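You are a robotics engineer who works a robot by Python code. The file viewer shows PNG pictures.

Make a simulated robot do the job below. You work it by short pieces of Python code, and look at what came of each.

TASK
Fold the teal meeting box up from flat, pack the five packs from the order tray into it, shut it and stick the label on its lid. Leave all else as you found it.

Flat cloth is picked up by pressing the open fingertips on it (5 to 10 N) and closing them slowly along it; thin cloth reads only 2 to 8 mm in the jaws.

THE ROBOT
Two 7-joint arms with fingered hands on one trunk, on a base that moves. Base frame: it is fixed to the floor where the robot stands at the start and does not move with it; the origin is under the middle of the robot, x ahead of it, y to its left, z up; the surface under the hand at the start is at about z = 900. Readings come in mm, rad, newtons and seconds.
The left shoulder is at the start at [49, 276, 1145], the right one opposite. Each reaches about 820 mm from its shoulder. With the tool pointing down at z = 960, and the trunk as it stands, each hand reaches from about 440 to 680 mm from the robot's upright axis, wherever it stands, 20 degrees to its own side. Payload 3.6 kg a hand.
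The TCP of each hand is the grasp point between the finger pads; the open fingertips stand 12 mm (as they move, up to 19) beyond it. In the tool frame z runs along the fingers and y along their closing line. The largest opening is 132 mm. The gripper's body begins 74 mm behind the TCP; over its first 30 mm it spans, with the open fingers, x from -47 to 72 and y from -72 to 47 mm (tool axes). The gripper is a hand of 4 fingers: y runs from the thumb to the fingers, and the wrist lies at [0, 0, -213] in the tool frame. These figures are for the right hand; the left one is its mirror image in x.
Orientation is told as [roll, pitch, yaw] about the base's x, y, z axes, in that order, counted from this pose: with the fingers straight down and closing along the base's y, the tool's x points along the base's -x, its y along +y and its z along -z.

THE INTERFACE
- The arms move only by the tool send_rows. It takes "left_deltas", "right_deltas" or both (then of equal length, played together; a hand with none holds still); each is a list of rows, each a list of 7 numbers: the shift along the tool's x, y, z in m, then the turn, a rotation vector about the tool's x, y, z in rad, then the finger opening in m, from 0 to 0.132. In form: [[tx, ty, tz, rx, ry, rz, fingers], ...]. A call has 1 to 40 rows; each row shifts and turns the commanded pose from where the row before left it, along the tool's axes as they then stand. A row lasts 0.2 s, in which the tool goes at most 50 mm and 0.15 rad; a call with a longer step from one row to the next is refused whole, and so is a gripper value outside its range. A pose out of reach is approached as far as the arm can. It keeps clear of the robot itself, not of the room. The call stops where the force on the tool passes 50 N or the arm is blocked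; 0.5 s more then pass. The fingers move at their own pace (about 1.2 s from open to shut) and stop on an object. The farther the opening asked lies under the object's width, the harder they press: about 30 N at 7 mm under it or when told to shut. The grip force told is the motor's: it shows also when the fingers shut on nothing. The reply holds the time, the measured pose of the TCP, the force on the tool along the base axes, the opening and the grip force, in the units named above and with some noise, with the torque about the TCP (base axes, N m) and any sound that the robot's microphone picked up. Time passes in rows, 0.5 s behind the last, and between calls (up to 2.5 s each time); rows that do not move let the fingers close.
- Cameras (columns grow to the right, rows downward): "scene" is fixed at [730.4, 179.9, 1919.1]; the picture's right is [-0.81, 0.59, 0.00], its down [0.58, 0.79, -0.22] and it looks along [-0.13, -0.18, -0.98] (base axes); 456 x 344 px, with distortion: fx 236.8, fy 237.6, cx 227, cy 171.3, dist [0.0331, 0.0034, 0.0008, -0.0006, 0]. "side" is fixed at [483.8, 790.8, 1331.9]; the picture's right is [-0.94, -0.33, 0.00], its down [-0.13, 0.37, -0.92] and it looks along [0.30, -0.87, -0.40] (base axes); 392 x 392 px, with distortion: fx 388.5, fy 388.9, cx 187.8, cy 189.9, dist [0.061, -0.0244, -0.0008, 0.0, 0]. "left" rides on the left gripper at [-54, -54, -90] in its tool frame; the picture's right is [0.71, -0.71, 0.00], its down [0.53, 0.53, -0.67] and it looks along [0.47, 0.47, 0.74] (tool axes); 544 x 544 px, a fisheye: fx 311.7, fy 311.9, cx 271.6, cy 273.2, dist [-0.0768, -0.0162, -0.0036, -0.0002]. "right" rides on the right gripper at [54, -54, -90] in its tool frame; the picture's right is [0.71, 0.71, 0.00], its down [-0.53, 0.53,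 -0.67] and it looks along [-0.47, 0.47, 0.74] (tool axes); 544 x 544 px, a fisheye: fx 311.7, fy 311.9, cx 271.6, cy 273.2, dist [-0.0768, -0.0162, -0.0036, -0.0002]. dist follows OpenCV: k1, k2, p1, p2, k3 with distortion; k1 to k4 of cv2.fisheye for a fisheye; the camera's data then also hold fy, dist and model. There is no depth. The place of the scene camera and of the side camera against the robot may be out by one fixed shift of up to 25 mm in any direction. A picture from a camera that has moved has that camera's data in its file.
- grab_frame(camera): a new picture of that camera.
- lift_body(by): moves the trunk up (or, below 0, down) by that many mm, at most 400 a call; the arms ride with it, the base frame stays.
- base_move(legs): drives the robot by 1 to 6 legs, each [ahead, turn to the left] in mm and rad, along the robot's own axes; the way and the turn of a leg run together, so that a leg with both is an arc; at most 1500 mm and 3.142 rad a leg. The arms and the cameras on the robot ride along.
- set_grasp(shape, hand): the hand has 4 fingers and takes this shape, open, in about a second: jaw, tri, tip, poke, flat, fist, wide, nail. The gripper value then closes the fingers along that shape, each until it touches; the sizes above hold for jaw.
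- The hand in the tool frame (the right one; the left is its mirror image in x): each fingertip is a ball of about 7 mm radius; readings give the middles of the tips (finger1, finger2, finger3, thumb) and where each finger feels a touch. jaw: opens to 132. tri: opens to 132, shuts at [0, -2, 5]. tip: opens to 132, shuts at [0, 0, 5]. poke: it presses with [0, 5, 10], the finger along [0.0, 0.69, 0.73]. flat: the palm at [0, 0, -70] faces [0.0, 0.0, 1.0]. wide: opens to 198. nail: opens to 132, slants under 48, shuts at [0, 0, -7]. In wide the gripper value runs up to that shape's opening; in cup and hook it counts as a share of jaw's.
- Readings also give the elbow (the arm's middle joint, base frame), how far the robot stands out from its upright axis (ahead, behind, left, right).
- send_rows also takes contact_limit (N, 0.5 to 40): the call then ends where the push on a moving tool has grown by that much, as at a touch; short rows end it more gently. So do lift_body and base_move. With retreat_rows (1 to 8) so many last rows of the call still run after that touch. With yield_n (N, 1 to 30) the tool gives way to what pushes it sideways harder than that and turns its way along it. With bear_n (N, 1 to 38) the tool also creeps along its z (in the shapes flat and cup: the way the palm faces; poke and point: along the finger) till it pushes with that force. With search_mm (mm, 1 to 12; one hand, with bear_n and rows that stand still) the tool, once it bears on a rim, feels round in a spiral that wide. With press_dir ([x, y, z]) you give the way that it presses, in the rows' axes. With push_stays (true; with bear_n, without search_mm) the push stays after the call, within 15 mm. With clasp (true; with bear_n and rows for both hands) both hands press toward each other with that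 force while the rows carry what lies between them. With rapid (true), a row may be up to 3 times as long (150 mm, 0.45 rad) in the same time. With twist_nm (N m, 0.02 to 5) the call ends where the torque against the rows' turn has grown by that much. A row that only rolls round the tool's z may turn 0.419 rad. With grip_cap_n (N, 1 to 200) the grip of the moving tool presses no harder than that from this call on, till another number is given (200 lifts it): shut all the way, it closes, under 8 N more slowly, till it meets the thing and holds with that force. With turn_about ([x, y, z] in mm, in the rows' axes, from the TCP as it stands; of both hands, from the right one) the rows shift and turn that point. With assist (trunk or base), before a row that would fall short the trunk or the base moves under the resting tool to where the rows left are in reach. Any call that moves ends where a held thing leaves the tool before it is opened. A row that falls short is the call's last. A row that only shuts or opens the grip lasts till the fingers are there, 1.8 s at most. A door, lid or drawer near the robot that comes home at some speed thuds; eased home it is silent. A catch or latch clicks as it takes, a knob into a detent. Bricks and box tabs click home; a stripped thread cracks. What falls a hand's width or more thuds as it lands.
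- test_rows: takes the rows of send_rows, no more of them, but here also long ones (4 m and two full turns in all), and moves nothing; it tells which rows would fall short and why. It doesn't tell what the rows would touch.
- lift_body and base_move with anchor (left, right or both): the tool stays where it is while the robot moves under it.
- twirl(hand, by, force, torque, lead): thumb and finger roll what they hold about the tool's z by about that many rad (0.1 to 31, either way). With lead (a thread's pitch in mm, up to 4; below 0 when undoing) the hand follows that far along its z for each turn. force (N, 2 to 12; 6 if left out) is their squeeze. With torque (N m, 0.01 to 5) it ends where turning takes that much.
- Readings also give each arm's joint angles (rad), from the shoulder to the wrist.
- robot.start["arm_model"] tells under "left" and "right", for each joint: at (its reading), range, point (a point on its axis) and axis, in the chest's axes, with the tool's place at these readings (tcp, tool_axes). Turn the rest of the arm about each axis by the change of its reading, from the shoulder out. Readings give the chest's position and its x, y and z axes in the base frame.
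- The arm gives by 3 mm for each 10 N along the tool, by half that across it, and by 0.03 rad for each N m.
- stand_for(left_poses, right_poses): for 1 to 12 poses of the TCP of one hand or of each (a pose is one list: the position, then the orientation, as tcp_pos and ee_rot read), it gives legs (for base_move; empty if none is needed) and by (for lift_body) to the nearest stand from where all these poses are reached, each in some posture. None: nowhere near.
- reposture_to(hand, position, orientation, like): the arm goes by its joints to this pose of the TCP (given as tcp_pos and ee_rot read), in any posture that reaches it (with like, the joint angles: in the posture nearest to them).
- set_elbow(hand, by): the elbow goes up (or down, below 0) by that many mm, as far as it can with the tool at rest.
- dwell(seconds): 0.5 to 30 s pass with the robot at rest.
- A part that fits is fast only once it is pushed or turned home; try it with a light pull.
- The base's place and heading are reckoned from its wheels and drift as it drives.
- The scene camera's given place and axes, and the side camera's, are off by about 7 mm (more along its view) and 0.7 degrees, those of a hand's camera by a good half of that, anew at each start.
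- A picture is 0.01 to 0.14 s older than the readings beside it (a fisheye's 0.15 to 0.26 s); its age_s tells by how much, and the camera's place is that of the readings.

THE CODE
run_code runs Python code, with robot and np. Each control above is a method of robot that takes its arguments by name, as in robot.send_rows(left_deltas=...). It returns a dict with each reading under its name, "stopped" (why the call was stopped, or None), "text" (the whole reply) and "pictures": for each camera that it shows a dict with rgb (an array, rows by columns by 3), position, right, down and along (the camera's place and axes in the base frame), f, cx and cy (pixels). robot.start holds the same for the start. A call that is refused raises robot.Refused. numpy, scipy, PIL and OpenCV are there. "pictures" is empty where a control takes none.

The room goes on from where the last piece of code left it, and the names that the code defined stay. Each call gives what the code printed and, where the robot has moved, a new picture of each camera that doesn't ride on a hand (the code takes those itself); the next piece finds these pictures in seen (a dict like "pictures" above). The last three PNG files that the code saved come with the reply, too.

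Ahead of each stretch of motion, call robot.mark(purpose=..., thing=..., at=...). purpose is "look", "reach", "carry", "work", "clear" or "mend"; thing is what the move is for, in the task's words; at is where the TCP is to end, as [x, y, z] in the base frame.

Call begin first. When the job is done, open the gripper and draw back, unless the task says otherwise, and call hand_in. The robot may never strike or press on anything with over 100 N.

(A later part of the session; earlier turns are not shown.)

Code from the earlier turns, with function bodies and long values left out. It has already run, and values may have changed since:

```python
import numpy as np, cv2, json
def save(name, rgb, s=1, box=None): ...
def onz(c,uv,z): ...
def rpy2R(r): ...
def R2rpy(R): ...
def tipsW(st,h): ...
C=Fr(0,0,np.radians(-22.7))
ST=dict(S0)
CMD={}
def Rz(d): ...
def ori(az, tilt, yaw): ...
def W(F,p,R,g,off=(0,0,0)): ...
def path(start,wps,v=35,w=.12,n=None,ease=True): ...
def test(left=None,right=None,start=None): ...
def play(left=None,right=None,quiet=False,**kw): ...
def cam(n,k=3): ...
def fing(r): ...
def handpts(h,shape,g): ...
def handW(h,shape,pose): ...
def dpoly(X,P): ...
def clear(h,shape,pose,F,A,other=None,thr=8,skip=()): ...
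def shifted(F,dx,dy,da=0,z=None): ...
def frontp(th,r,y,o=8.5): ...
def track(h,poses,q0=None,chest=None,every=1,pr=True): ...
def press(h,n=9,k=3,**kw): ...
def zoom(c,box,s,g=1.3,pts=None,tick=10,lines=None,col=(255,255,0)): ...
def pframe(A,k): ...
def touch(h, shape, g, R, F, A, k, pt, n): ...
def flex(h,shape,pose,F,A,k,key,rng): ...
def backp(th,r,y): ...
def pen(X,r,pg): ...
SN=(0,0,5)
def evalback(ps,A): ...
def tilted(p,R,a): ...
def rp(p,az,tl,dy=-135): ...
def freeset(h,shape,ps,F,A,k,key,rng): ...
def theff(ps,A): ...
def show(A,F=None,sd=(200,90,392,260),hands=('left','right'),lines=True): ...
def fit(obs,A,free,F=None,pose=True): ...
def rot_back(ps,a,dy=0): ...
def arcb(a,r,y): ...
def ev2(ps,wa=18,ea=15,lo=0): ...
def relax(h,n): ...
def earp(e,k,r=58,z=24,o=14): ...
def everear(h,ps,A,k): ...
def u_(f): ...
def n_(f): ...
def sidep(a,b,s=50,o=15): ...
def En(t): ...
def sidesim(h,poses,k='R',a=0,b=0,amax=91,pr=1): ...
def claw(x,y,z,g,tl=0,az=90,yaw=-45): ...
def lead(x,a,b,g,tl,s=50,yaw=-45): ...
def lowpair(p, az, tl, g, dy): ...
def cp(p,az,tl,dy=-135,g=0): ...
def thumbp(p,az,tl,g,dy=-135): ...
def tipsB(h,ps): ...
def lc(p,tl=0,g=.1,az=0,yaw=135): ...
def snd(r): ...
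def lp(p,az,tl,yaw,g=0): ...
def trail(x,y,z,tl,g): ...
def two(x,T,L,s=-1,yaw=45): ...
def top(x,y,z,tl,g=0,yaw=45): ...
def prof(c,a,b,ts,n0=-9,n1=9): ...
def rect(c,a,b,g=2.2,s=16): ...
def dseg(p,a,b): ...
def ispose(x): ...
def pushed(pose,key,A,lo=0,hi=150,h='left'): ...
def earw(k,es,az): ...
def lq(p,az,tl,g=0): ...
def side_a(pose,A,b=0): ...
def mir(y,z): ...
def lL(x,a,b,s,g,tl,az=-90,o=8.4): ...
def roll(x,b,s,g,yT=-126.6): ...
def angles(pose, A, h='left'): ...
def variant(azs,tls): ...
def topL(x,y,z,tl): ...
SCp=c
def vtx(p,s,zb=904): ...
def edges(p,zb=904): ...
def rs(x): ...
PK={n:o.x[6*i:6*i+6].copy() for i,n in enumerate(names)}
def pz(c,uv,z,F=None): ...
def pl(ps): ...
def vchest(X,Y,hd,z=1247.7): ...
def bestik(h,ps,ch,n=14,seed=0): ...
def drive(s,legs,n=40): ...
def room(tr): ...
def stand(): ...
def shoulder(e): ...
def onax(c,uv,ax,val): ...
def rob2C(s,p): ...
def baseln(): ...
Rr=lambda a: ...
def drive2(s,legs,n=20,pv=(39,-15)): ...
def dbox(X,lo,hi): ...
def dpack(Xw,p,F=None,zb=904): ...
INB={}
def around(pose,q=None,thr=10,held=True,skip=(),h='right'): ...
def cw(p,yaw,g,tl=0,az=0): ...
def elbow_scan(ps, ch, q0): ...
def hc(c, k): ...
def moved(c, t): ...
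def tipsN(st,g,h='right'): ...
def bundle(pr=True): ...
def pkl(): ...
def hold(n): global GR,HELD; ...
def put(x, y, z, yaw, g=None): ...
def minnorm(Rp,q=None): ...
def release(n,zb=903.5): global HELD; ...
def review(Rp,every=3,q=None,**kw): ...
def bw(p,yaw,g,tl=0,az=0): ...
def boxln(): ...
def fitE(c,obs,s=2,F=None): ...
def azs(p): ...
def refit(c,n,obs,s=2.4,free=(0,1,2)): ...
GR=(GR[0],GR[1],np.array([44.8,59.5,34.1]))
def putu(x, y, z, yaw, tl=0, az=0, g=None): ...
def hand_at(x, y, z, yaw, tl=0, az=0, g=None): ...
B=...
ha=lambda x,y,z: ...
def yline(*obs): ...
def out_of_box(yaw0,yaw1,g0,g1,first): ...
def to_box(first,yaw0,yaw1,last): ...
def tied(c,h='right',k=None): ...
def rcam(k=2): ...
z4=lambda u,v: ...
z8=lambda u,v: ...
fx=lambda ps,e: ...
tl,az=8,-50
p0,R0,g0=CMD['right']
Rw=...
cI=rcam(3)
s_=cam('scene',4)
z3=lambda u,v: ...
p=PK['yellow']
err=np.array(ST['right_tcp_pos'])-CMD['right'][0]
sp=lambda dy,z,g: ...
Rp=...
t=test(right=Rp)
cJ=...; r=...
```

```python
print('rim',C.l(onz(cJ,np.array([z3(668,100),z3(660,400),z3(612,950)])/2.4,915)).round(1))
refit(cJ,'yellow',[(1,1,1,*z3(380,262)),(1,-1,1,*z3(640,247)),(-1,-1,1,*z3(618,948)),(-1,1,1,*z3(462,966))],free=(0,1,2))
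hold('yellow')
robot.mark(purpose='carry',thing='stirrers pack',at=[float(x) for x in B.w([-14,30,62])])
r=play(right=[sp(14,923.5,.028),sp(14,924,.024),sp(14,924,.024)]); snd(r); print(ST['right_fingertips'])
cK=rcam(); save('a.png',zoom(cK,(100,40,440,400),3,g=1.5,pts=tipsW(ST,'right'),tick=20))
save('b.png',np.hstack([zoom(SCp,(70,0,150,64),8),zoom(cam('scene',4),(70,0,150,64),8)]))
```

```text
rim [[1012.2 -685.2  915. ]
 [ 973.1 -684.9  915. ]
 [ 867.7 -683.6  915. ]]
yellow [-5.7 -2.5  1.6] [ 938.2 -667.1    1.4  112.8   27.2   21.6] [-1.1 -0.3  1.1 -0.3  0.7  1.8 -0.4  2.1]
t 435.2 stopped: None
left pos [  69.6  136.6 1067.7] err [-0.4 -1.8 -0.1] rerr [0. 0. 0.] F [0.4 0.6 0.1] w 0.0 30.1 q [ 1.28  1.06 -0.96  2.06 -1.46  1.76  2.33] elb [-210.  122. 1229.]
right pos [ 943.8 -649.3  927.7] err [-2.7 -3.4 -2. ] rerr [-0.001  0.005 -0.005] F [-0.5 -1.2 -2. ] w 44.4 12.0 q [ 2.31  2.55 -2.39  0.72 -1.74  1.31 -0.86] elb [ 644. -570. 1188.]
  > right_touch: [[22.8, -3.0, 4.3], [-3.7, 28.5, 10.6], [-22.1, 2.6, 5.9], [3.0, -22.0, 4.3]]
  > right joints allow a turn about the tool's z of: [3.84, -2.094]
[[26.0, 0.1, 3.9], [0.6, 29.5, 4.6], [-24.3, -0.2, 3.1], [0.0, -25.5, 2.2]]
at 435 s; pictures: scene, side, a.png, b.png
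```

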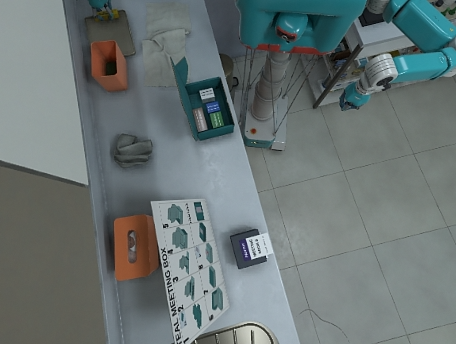

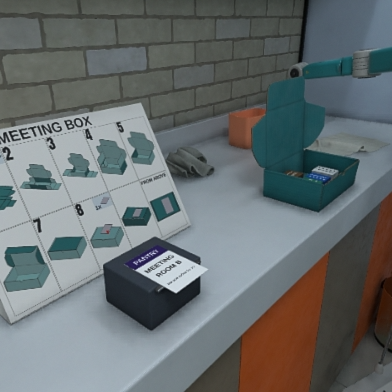

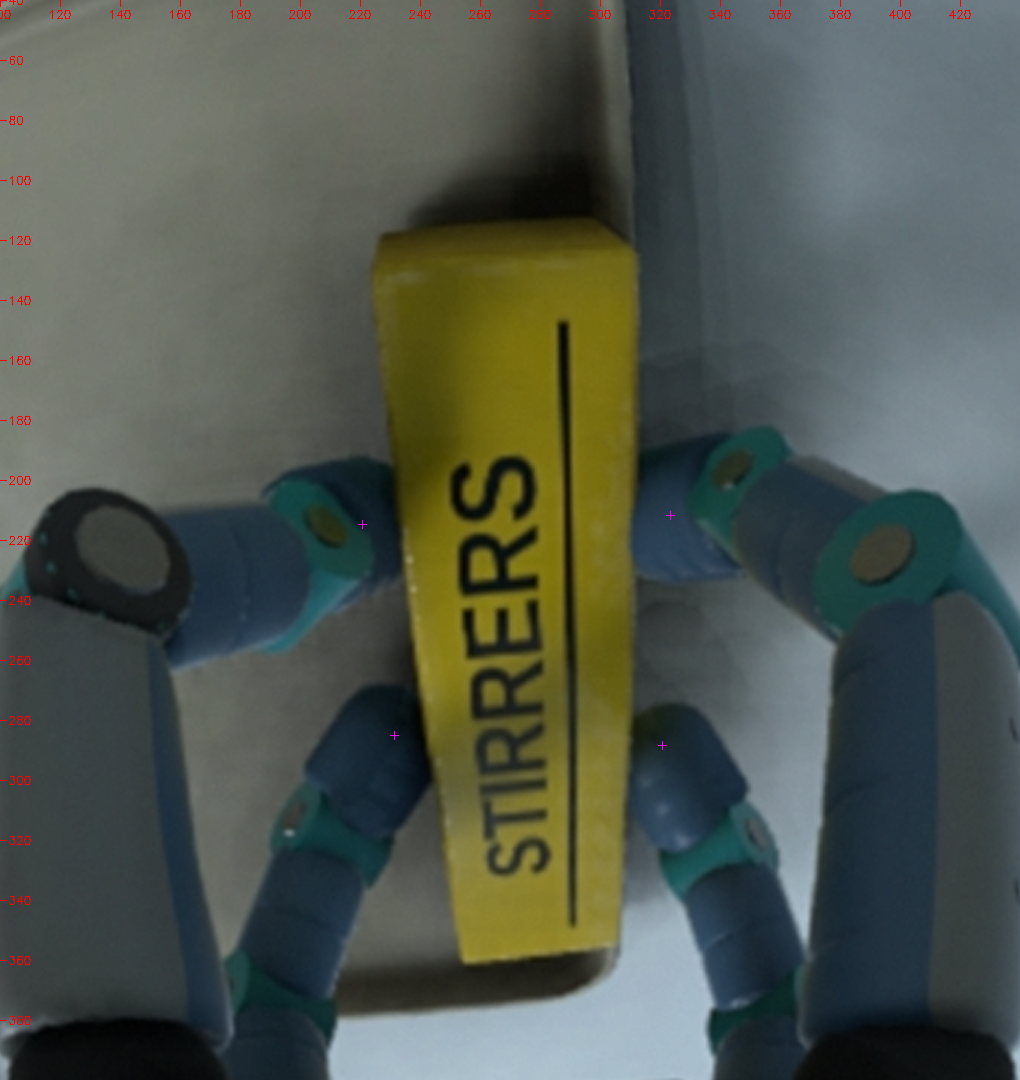

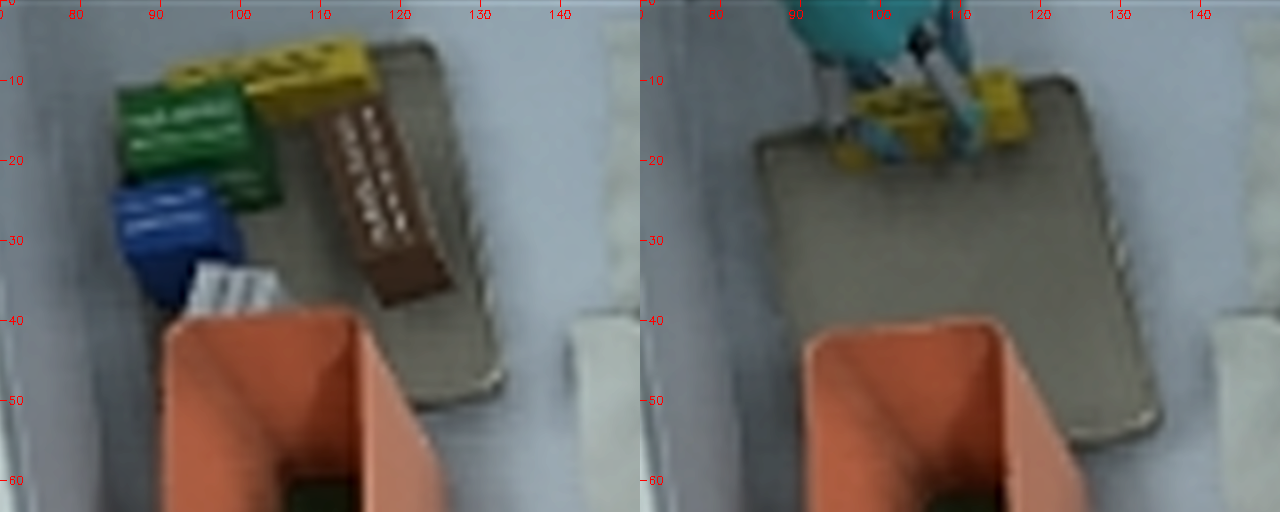

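```python
p0,R0,g0=CMD['right']
Rp=path(CMD['right'],[(p0+C.R@[1,-27,-1.5],R0,g0)],v=8)+[(p0+C.R@[1,-27,-3],R0,g0)]
robot.mark(purpose='mend',thing='order tray (slide it back to its place)',at=[float(x) for x in Rp[-1][0]])
r=play(right=Rp+[(Rp[-1][0],R0,.057)]); snd(r); HELD=None
print(C.l(tipsW(ST,'right')).round(1))
PK['yellow']=np.array([940,-679.5,0,112.8,27.2,21.6])
cK=rcam(); save('a.png',zoom(cK,(100,40,440,400),3,g=1.5,pts=tipsW(ST,'right'),lines=pkl(),tick=20))
save('b.png',np.hstack([zoom(SCp,(70,0,150,94),8),zoom(cam('scene',4),(70,0,150,94),8)]))
```

```text
t 437.6 stopped: None
left pos [  69.4  136.7 1067.6] err [-0.6 -1.8 -0.2] rerr [0. 0. 0.] F [-0.3 -0.6 -0.5] w 0.0 30.2 q [ 1.28  1.06 -0.96  2.06 -1.46  1.76  2.33] elb [-210.  122. 1229.]
right pos [ 944.7 -676.   925.4] err [-2.8 -3.1 -1.3] rerr [-0.005  0.007 -0.004] F [-0.6 -0.3  0.4] w 56.0 0.0 q [ 2.43  2.5  -2.45  0.46 -1.73  1.29 -1.03] elb [ 661. -549. 1188.]
  > right joints allow a turn about the tool's z of: [4.014, -1.92]
[[ 968.1 -701.3  925.5]
 [ 920.2 -701.4  921.5]
 [ 920.4 -652.2  915.6]
 [ 969.8 -652.   919.6]]
at 438 s; pictures: scene, side, a.png, b.png
```

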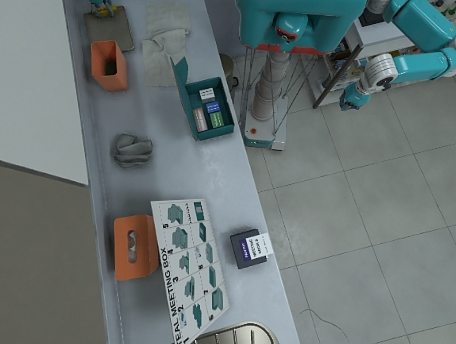

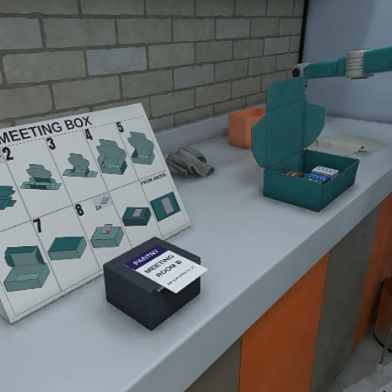

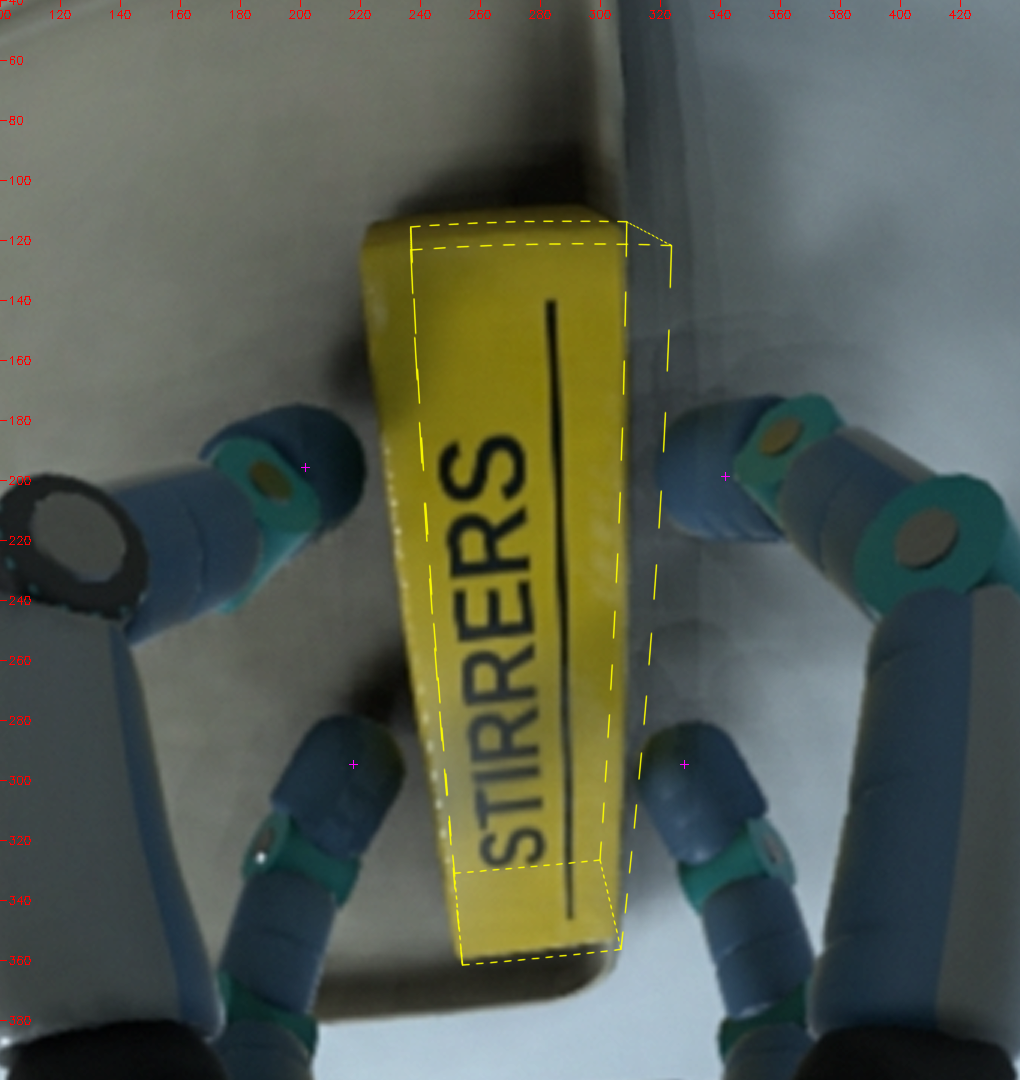

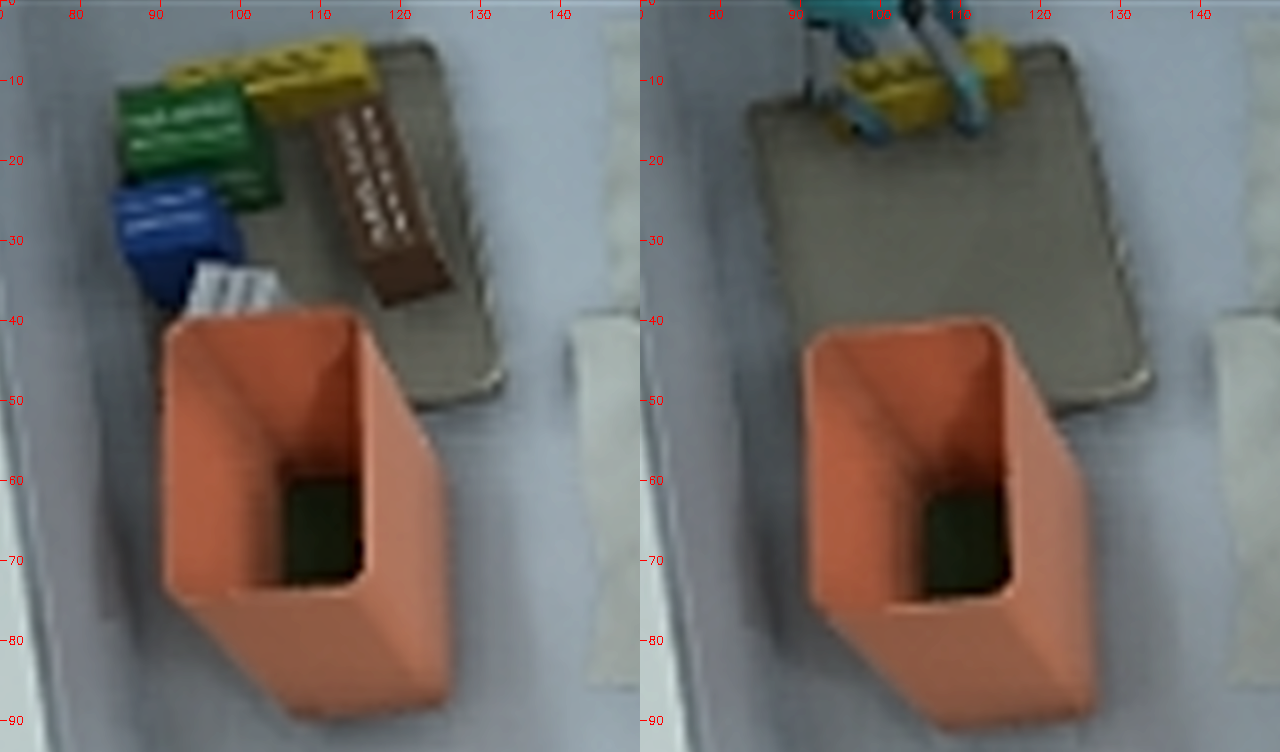

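```python
refit(cK,'yellow',[(1,1,1,*z3(362,255)),(1,-1,1,*z3(628,232)),(-1,-1,1,*z3(620,942)),(-1,1,1,*z3(458,960))],free=(0,1,2))
py=PK['yellow'].copy(); err=np.array(ST['right_tcp_pos'])-CMD['right'][0]
def sp(dy,z,g,x=py[0]-6,tl=8,az=-78): return fx(cw((x,py[1]+dy,z),py[2]+135,g,tl,az),err)
G=sp(0,921.5,.057); print(C.l(tipsN({'right_tcp_pos':G[0]+err,'right_ee_rot':R2rpy(G[1])},57)).round(1))
Rp=[sp(0,923,.057,py[0],8,-64),sp(0,921.8,.057)]
test(right=Rp+[sp(6,921.8,.057),sp(13,921.8,.057),sp(14,918,.057)])
```

```text
yellow [0.8 2.6 2.3] [ 940.8 -676.9    2.3  112.8   27.2   21.6] [ 0.3 -1.1 -0.6  0.2 -0.3  0.7  0.7  1.2]
[[ 960.8 -700.7  925.5]
 [ 910.7 -702.8  924.4]
 [ 908.8 -653.1  917.5]
 [ 958.9 -651.   918.6]]
TEST 5 every row is in reach
right fingertips at the last pose, as now bent (base frame): [[621.0, -1003.0, 922.0], [575.0, -986.0, 921.0], [592.0, -940.0, 914.0], [639.0, -958.0, 915.0]]
at 438 s; pictures: scene, side
```

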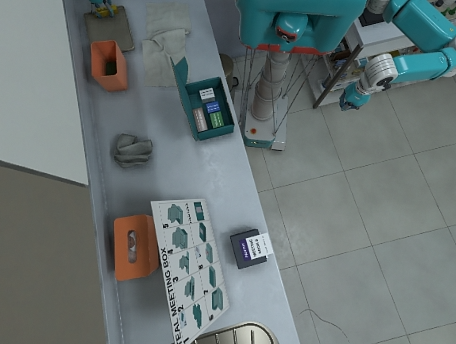

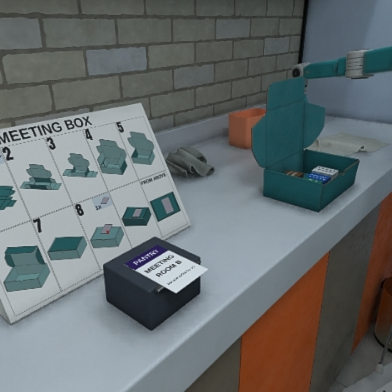

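```python
Rp=[sp(0,922.5,.057,py[0],8,-64),sp(0,921.3,.057),sp(4,921.3,.057),sp(9,921.3,.057),sp(14,921.3,.057),sp(17,921.3,.057)]
robot.mark(purpose='mend',thing='stirrers pack (draw it off the rim and grip anew)',at=[float(x) for x in Rp[-1][0]])
r=play(right=Rp); snd(r); print(C.l(tipsW(ST,'right')).round(1))
PK['yellow']=py+[0,12,0,0,0,0]
cK=rcam(); save('a.png',zoom(cK,(100,40,440,400),3,g=1.5,pts=tipsW(ST,'right'),lines=pkl()+[[C.w([x,-697.5,914.5]) for x in(860,950,1030)]],tick=20))
```

```text
t 439.1 stopped: None
left pos [  69.4  136.7 1067.7] err [-0.6 -1.8 -0.1] rerr [0. 0. 0.] F [-0.7 -0.7  0.5] w 0.0 30.0 q [ 1.29  1.06 -0.95  2.06 -1.46  1.76  2.33] elb [-212.  122. 1230.]
right pos [ 934.5 -659.5  926.5] err [-3.  -3.3 -1.1] rerr [-0.005  0.002 -0.006] F [-0.2 -0.5  1. ] w 56.0 0.0 q [ 2.37  2.53 -2.4   0.64 -1.8   1.37 -0.94] elb [ 650. -558. 1184.]
  > right joints allow a turn about the tool's z of: [3.84, -1.92]
[[ 959.7 -684.3  925.4]
 [ 909.4 -686.5  924.4]
 [ 908.8 -636.9  917.5]
 [ 958.3 -634.8  918.5]]
at 439 s; pictures: scene, side, a.png
```

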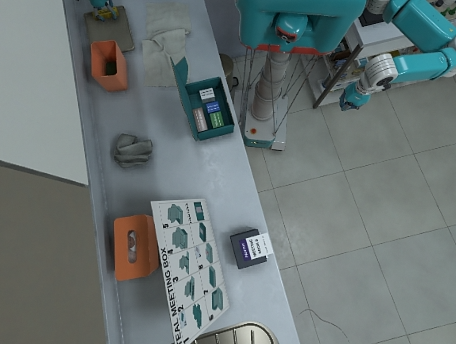

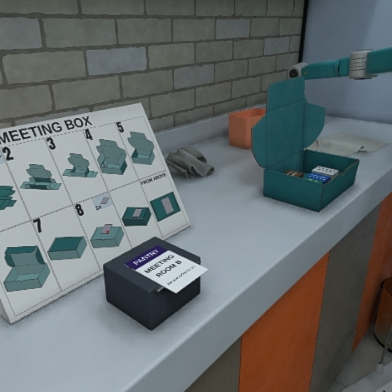

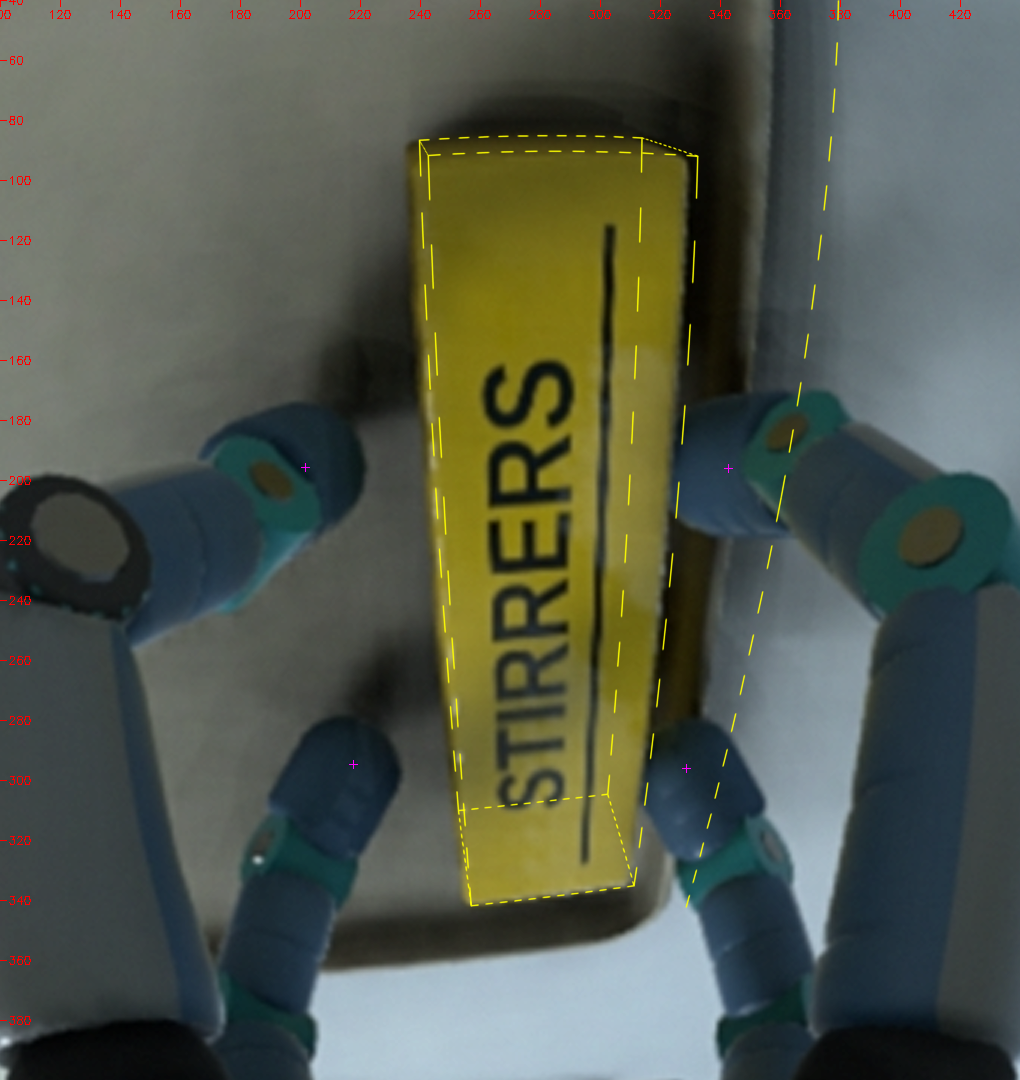

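```python
r=play(right=[sp(18,921,.049),sp(18.5,917.8,.047),sp(18.5,917.3,.047),sp(18.5,917.3,.028),sp(18.5,917.3,.028)]); snd(r); print(ST['right_fingertips']); print(C.l(tipsW(ST,'right')).round(1))
PK['yellow']=py+[0,18,0,0,0,0]
cK=rcam(); save('a.png',zoom(cK,(100,40,440,400),3,g=1.5,pts=tipsW(ST,'right'),lines=pkl(),tick=20))
```

```text
t 440.4 stopped: None
left pos [  69.4  136.8 1067.5] err [-0.6 -1.7 -0.3] rerr [0. 0. 0.] F [-0.4 -0.7  0.6] w 0.0 30.4 q [ 1.29  1.06 -0.95  2.06 -1.46  1.76  2.33] elb [-212.  122. 1230.]
right pos [ 935.7 -659.1  922.7] err [-1.7 -4.4 -0.9] rerr [-0.003  0.003 -0.006] F [-0.2  0.8  1. ] w 45.3 12.2 q [ 2.39  2.53 -2.41  0.63 -1.81  1.37 -0.95] elb [ 654. -562. 1184.]
  > left_mean force: [-0.07, 0.07, -0.43]
  > right_mean force: [0.3, 0.43, 0.62]
  > right_touch: [[22.0, -3.1, 3.2], [-3.5, 22.6, 2.3], [-22.7, 3.3, 6.2], [2.9, -23.1, 3.8]]
  > right joints allow a turn about the tool's z of: [3.84, -1.92]
[[25.4, 0.0, 2.8], [0.1, 25.8, 3.3], [-26.1, 0.2, 3.8], [0.3, -25.9, 2.8]]
[[ 954.3 -676.6  922.8]
 [ 918.2 -678.3  921.6]
 [ 916.6 -642.1  916. ]
 [ 953.7 -640.9  917.8]]
at 440 s; pictures: scene, side, a.png
```

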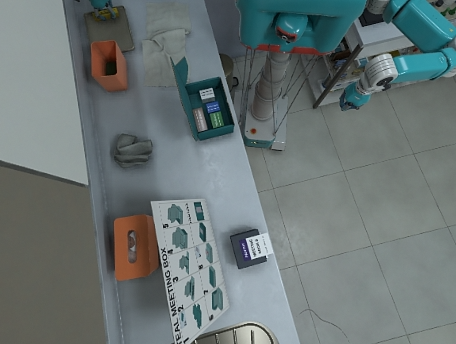

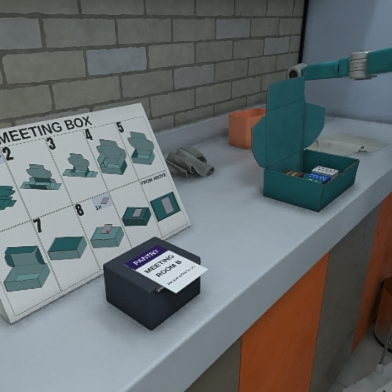

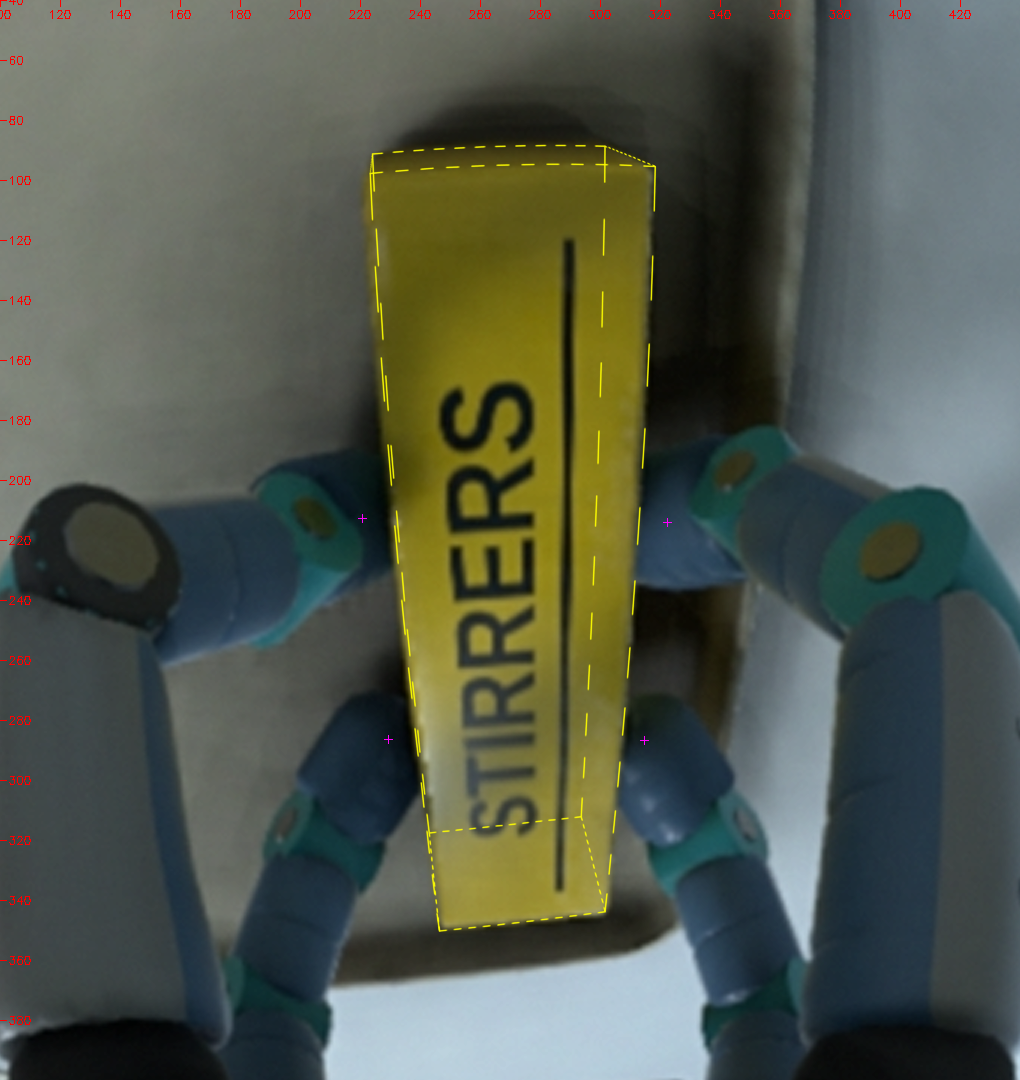

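```python
hold('yellow'); g=CMD['right'][2]; p0,R0,_=CMD['right']
Rw=to_box([(p0+[0,0,40],R0,g),cw((900,-530,1060),146,g,6,-70)],137,226,[put(-14,25,150,90)])
Rp=path(CMD['right'],Rw,v=45,w=.14); review(Rp,6); t=test(right=Rp)
if 'every row' in t['text']:
    robot.mark(purpose='carry',thing='stirrers pack',at=[float(x) for x in put(-14,31,42,90)[0]])
    r=play(right=Rp); snd(r); print(ST['chest position'])
    cH=rcam(2); save('a.png',zoom(cH,(0,0,544,480),2,g=1.5,lines=boxln(),tick=20))
    save('b.png',np.hstack([zoom(SCp,(70,0,150,94),8),zoom(cam('scene',4),(70,0,150,94),8)]))
    Rp=path(CMD['right'],[put(-14,31,85,90),put(-14,31,42,90)],v=24)
    for i,(q,e,pts) in enumerate(minnorm(Rp)): print(i,q.round(1),C.l(pts[3]).round(),around(Rp[i],q,thr=12))
```

```text
0 [ 937. -655.  946.] [ 2.3  2.5 -2.4  0.7 -1.7  1.4 -0.9] m 0.06 j2 e0 sw 585 elb [ 652. -563. 1199.] 
6 [ 881. -459. 1091.] [ 1.4  2.4 -1.7  1.6 -1.3  1.5 -0.5] m 0.12 j2 e0 sw 468 elb [ 619. -579. 1329.] 
12 [ 740. -253. 1155.] [ 1.2  2.3 -1.1  2.  -1.1  1.6 -0.3] m 0.31 j2 e0 sw 364 elb [ 653. -528. 1351.] 
18 [ 549.  -97. 1146.] [ 1.4  1.5 -0.9  2.2 -1.2  1.8  0.1] m 0.25 j6 e0 sw 318 elb [ 725. -316. 1296.] 
21 [ 553.  -28. 1070.] [ 1.4  1.3 -1.1  2.1 -1.5  1.7  0. ] m 0.34 j6 e0 sw 345 elb [ 714. -250. 1272.] 
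TEST 22 every row is in reach
right fingertips at the last pose, as now bent (base frame): [[522.0, -230.0, 1068.0], [509.0, -264.0, 1067.0], [475.0, -250.0, 1061.0], [489.0, -216.0, 1062.0]]
t 445.4 stopped: None
left pos [  69.6  137.2 1067.3] err [-0.4 -1.3 -0.5] rerr [0. 0. 0.] F [-0.9  0.1  0.2] w 0.0 30.1 q [ 1.28  1.06 -0.96  2.06 -1.47  1.76  2.33] elb [-211.  124. 1226.]
right pos [ 551.7  -29.6 1066.9] err [-0.9 -2.  -2.7] rerr [-0.004  0.002 -0.006] F [ 0.2 -0.  -0.9] w 44.9 12.2 q [ 1.69  1.31 -1.53  2.14 -1.44  1.47  0.  ] elb [ 704. -258. 1324.]
  > right_touch: [[22.4, -3.4, 2.7], [-2.6, 22.7, 3.5], [-22.8, 2.5, 5.9], [2.2, -22.3, 3.7]]
  > right joints allow a turn about the tool's z of: [2.967, -2.967]
[23.3, -335.5, 1211.7]
0 [ 1.7  1.3 -1.5  2.1 -1.5  1.4  0. ] [ 705. -250. 1323.] {}
1 [ 1.6  1.3 -1.6  2.1 -1.5  1.4  0. ] [ 705. -243. 1313.] {}
2 [ 1.6  1.2 -1.6  2.1 -1.6  1.4  0. ] [ 706. -237. 1303.] {}
3 [ 1.6  1.2 -1.6  2.1 -1.6  1.3  0.1] [ 706. -232. 1292.] {}
4 [ 1.5  1.2 -1.6  2.1 -1.7  1.3  0.1] [ 706. -227. 1281.] {'in_creamer': (10, 'pack'), 'in_tea': (8, 'pack')}
5 [ 1.5  1.2 -1.6  2.1 -1.7  1.3  0.1] [ 706. -225. 1277.] {'in_creamer': (3, 'pack'), 'in_tea': (1, 'pack')}
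at 445 s; pictures: scene, side, a.png, b.png
```

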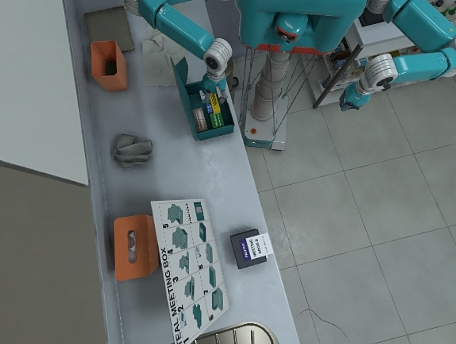

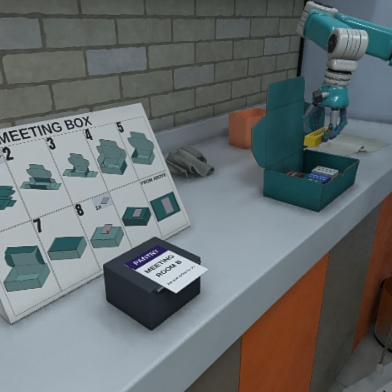

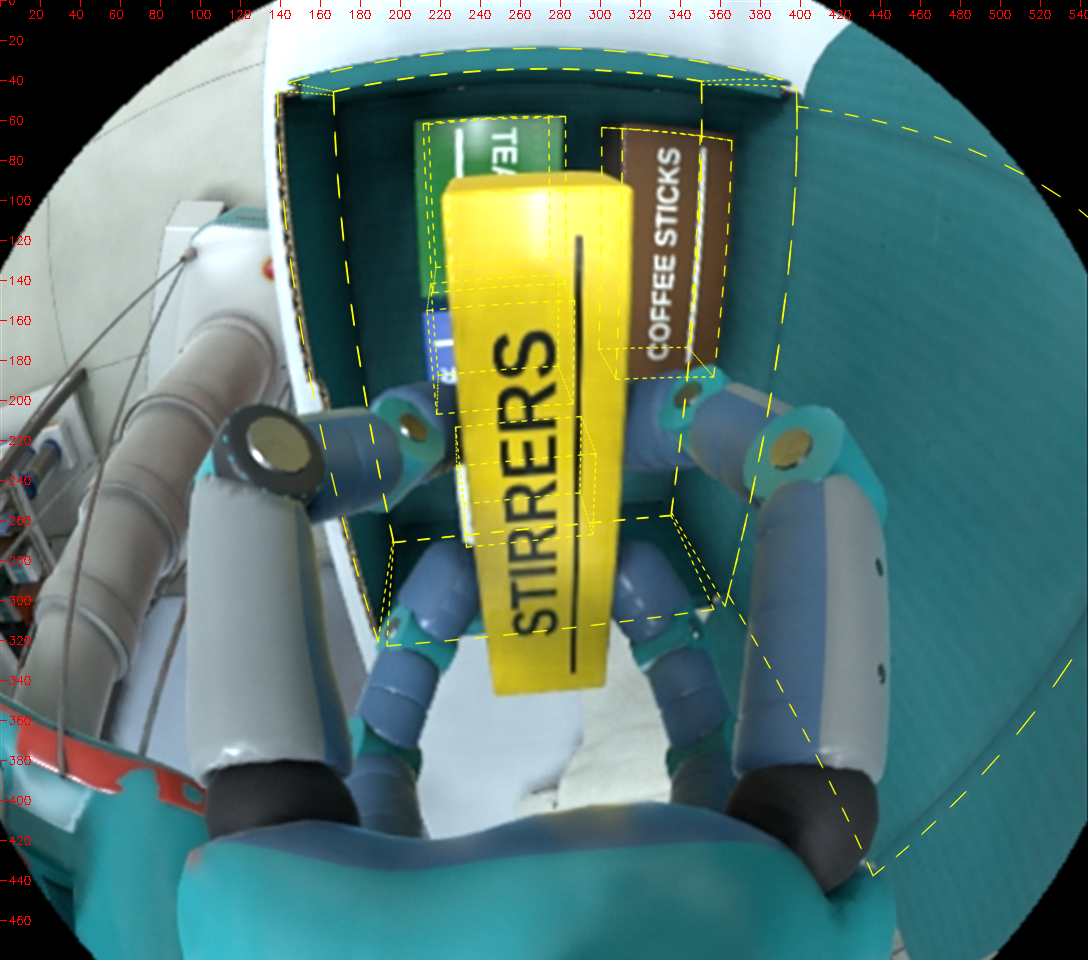

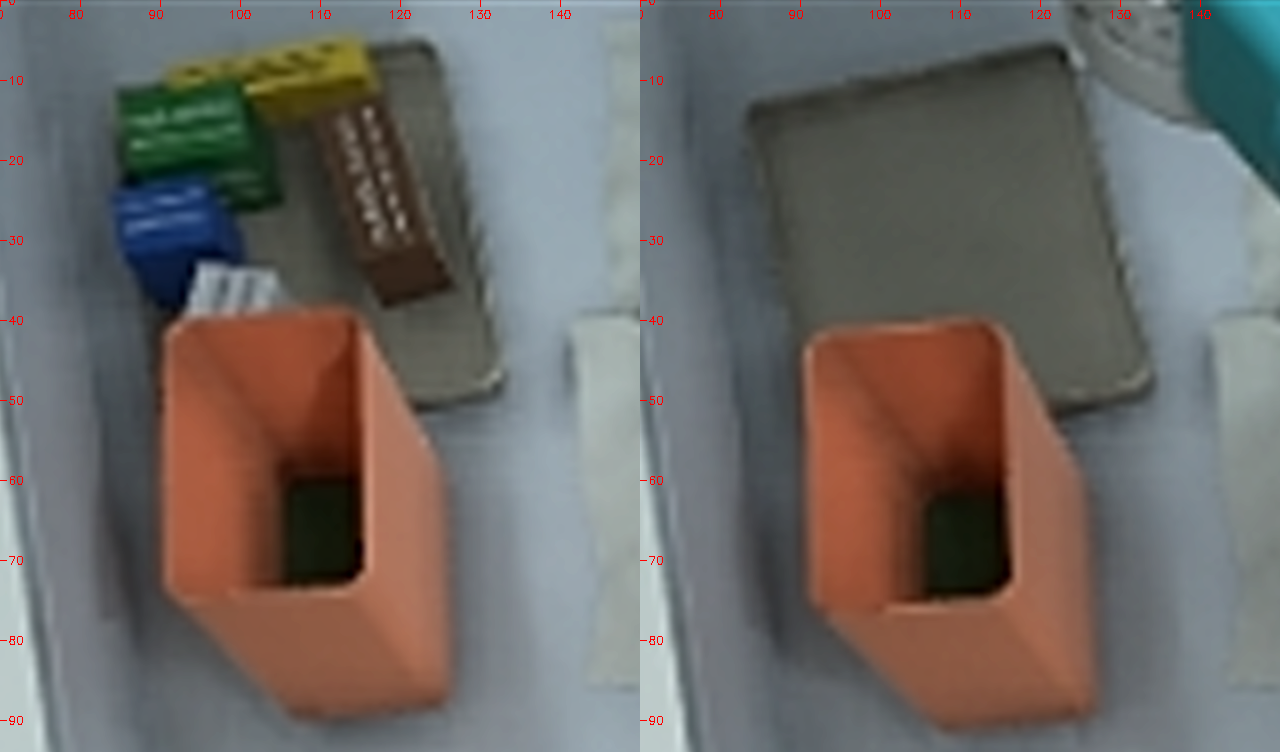

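```python
err=np.array(ST['right_tcp_pos'])-CMD['right'][0]
Rp=path(CMD['right'],[fx(put(-15,31,85,90),err*.8),fx(put(-15,31,42.3,90),err*.8)],v=22)
r=play(right=Rp); snd(r); release('yellow',943.3)
p0,R0,g0=CMD['right']; s4=stand()
tp=rob2C(s4,(385,-130,1225))
Rw=[(p0-40*R0[:,2]+B.R@[3,0,0],R0,.05),bw((-45,35,150),205,.05,8,30),W(C,tp,Rz(s4[2])@ori(0,15,45),.05,SN)]
Rp=[(p0,R0,.05)]+path((p0,R0,.05),Rw,v=42,w=.14); review(Rp,4); t=test(right=Rp)
res=[]
for d1 in range(120,300,20):
    for a1 in range(10,46,5):
        tr=drive2(s4,[(d1,a1),(0,-s4[2]-a1+1.5)]); m=room(tr); e=tr[-1]
        if m[0]>24 and m[1:].min()>30: res.append((round(abs(e[1]+47)),d1,a1,e.round().tolist(),m.round().tolist()))
print(sorted(res)[:8])
```

```text
t 447.3 stopped: None
left pos [  69.4  137.  1067.5] err [-0.6 -1.4 -0.3] rerr [0. 0. 0.] F [-0.3 -0.   0.1] w 0.0 29.9 q [ 1.28  1.06 -0.96  2.07 -1.47  1.76  2.33] elb [-211.  124. 1226.]
right pos [551.9 -22.4 962.6] err [-0.3 -2.3 -1.5] rerr [-0.004  0.002 -0.006] F [ 1.  -0.1  2.5] w 44.8 12.1 q [ 1.51  1.2  -1.64  2.11 -1.68  1.3   0.08] elb [ 702. -229. 1278.]
  > right_touch: [[22.0, -2.0, 3.0], [-2.8, 23.3, 2.7], [-22.8, 3.0, 6.5], [2.7, -22.7, 3.8]]
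  > right joints allow a turn about the tool's z of: [2.967, -2.967]
yellow [-14.6  30.2  89.7 112.8  27.2  21.6  41.3] bottom 42.9
0 [552. -20. 964.] [ 1.5  1.2 -1.6  2.1 -1.7  1.3  0.1] m 0.42 j4 e0 sw 351 elb [ 705. -225. 1278.] {'in_creamer': (7, 'tip2'), 'in_tea': (6, 'tip3'), 'in_yellow': (1, 'tip2')}
1 [551. -20. 984.] [ 1.5  1.2 -1.6  2.1 -1.6  1.3  0.1] m 0.40 j4 e0 sw 348 elb [ 705. -229. 1287.] {'in_yellow': (7, 'tip2')}
4 [ 524.  -15. 1053.] [ 1.7  1.2 -1.5  2.1 -1.5  1.4  0.4] m 0.36 j4 e0 sw 337 elb [ 698. -231. 1320.] 
8 [ 480.   -4. 1123.] [ 1.8  1.2 -1.5  2.1 -1.4  1.5  1. ] m 0.38 j4 e0 sw 341 elb [ 677. -220. 1358.] 
12 [ 439.    5. 1183.] [ 2.   1.1 -1.4  2.1 -1.2  1.5  1.6] m 0.44 j4 e0 sw 356 elb [ 650. -210. 1396.] 
16 [ 403.   12. 1227.] [ 2.1  1.  -1.5  2.  -1.2  1.5  2.1] m 0.52 j4 e0 sw 374 elb [ 621. -206. 1429.] 
17 [ 400.   13. 1230.] [ 2.2  1.  -1.5  2.  -1.2  1.5  2.2] m 0.52 j4 e0 sw 376 elb [ 618. -206. 1432.] 
TEST 18 every row is in reach
right fingertips at the last pose, as now bent (base frame): [[377.0, -167.0, 1221.0], [350.0, -143.0, 1220.0], [374.0, -118.0, 1230.0], [401.0, -142.0, 1230.0]]
[]
at 447 s; pictures: scene, side
```

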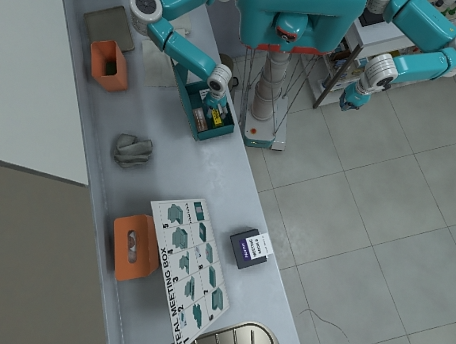

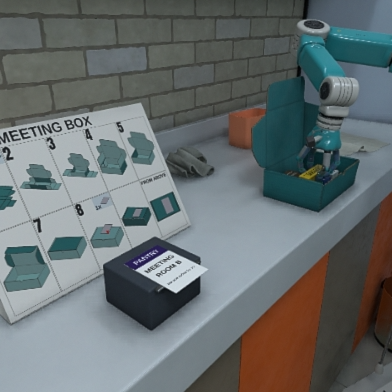

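```python
robot.mark(purpose='clear',thing='stirrers pack',at=[float(x) for x in Rw[-1][0]])
r=play(right=Rp); snd(r)
res=[]
for d0 in range(0,121,20):
  for a0 in range(10,50,5):
    for d1 in range(0,260,20):
        tr=drive2(s4,[(d0,a0),(d1,0),(0,-s4[2]-a0+1.5)]); m=room(tr); e=tr[-1]
        if m[0]>22 and m[1:].min()>30 and abs(e[1]+47)<14: res.append((a0,d0,d1,e.round().tolist(),m.round().tolist()))
print(sorted(res)[:12])
s_=cam('scene',4); save('a.png',np.hstack([zoom(s_,(170,50,250,150),8,g=1.3),zoom(cam('side',4),(240,70,380,230),5,g=1.4)]))
```

```text
t 451.8 stopped: None
left pos [  68.8  137.  1066.4] err [-1.2 -1.5 -1.4] rerr [0. 0. 0.] F [ 0.1 -0.7  0.4] w 0.0 30.4 q [ 1.29  1.06 -0.96  2.06 -1.46  1.76  2.33] elb [-211.  124. 1226.]
right pos [ 400.8   12.1 1228.8] err [ 0.5 -0.8 -1. ] rerr [-0.007  0.007 -0.008] F [0.7 0.3 0.6] w 48.5 0.1 q [ 2.13  1.03 -1.42  1.99 -1.16  1.5   2.19] elb [ 621. -206. 1422.]
  > right_touch: [[23.7, -4.1, 3.6], [-4.5, 23.4, 3.3], [-23.9, 5.0, 3.6], [3.3, -23.3, 5.1]]
  > right joints allow a turn about the tool's z of: [0.873, -5.236]
[(25, 0, 180, [123.0, -51.0, 1.0], [25.0, 31.0, 87.0]), (30, 0, 180, [107.0, -47.0, 1.0], [41.0, 31.0, 88.0]), (30, 20, 160, [112.0, -47.0, 1.0], [36.0, 34.0, 89.0]), (30, 40, 140, [117.0, -47.0, 1.0], [31.0, 36.0, 90.0]), (30, 60, 120, [122.0, -47.0, 1.0], [25.0, 37.0, 91.0]), (35, 0, 180, [90.0, -45.0, 1.0], [32.0, 32.0, 89.0]), (35, 20, 160, [96.0, -45.0, 1.0], [31.0, 34.0, 90.0]), (35, 40, 140, [102.0, -44.0, 1.0], [30.0, 35.0, 91.0]), (35, 60, 120, [108.0, -44.0, 1.0], [30.0, 37.0, 92.0]), (35, 80, 100, [114.0, -44.0, 1.0], [29.0, 38.0, 93.0]), (35, 100, 80, [120.0, -43.0, 1.0], [27.0, 38.0, 94.0])]
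at 452 s; pictures: scene, side, a.png
```

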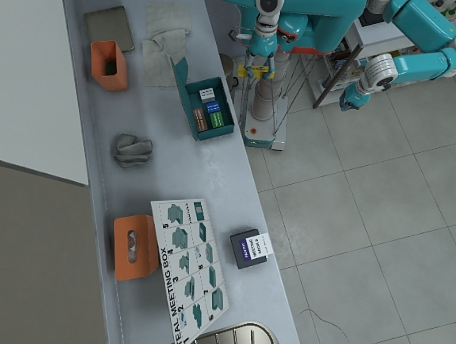

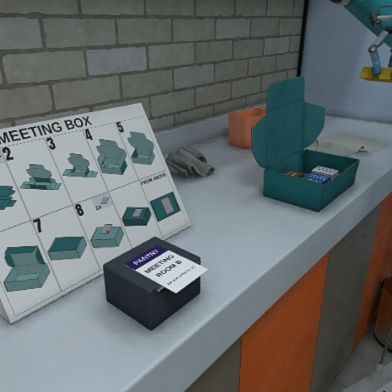

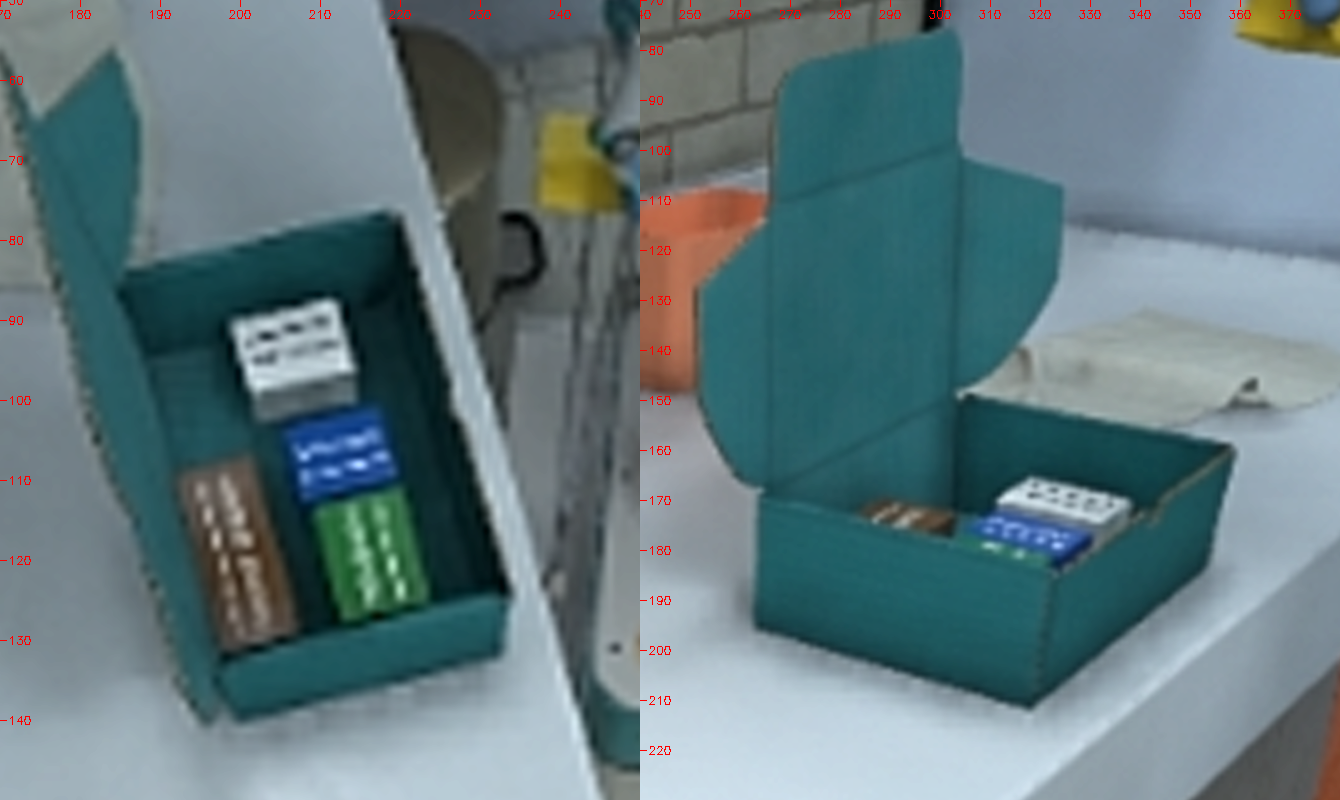

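```python
p0,R0,_=CMD['right']
robot.mark(purpose='mend',thing='stirrers pack',at=[float(x) for x in p0])
r=play(right=[(p0,R0,.028)]*2); snd(r); print(ST['right_fingertips'])
HELD=np.array([GR[0]+GR[1]@[x*GR[2][0]/2,y*GR[2][1]/2,t*GR[2][2]] for x in(-1,0,1) for y in(-1,0,1) for t in(0,1)]); del INB['yellow']
def heldln():
    P_,R_=np.array(ST['right_tcp_pos']),rpy2R(ST['right_ee_rot']); f=lambda x,y,t:P_+R_@(GR[0]+GR[1]@[x*GR[2][0]/2,y*GR[2][1]/2,t*GR[2][2]]); q=[(-1,-1),(1,-1),(1,1),(-1,1),(-1,-1)]
    return [[f(x,y,t) for x,y in q] for t in(0,1)]
cK=rcam(); save('a.png',zoom(cK,(100,40,440,400),3,g=1.2,pts=tipsW(ST,'right'),lines=heldln(),tick=20))
```

```text
t 452.5 stopped: None
left pos [  68.7  136.8 1066.5] err [-1.3 -1.6 -1.3] rerr [0. 0. 0.] F [-0.1  1.   0. ] w 0.0 29.5 q [ 1.29  1.06 -0.96  2.06 -1.46  1.76  2.33] elb [-211.  124. 1226.]
right pos [ 400.9   11.8 1228.6] err [ 0.6 -1.1 -1.2] rerr [-0.007  0.007 -0.006] F [-0.8 -0.3  0. ] w 44.4 12.1 q [ 2.13  1.03 -1.42  1.99 -1.16  1.5   2.19] elb [ 621. -206. 1422.]
  > left_mean force: [-0.21, -0.08, -0.25]
  > right_mean force: [-0.03, 0.18, -0.27]
  > right_touch: [[22.3, -3.4, 2.8], [-2.7, 21.9, 2.9], [-22.7, 2.8, 4.4], [2.8, -22.7, 4.4]]
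  > right joints allow a turn about the tool's z of: [0.873, -5.236]
[[24.9, -0.3, 3.9], [0.0, 25.4, 3.9], [-26.1, -0.9, 3.2], [0.3, -26.5, 3.0]]
at 453 s; pictures: scene, side, a.png
```

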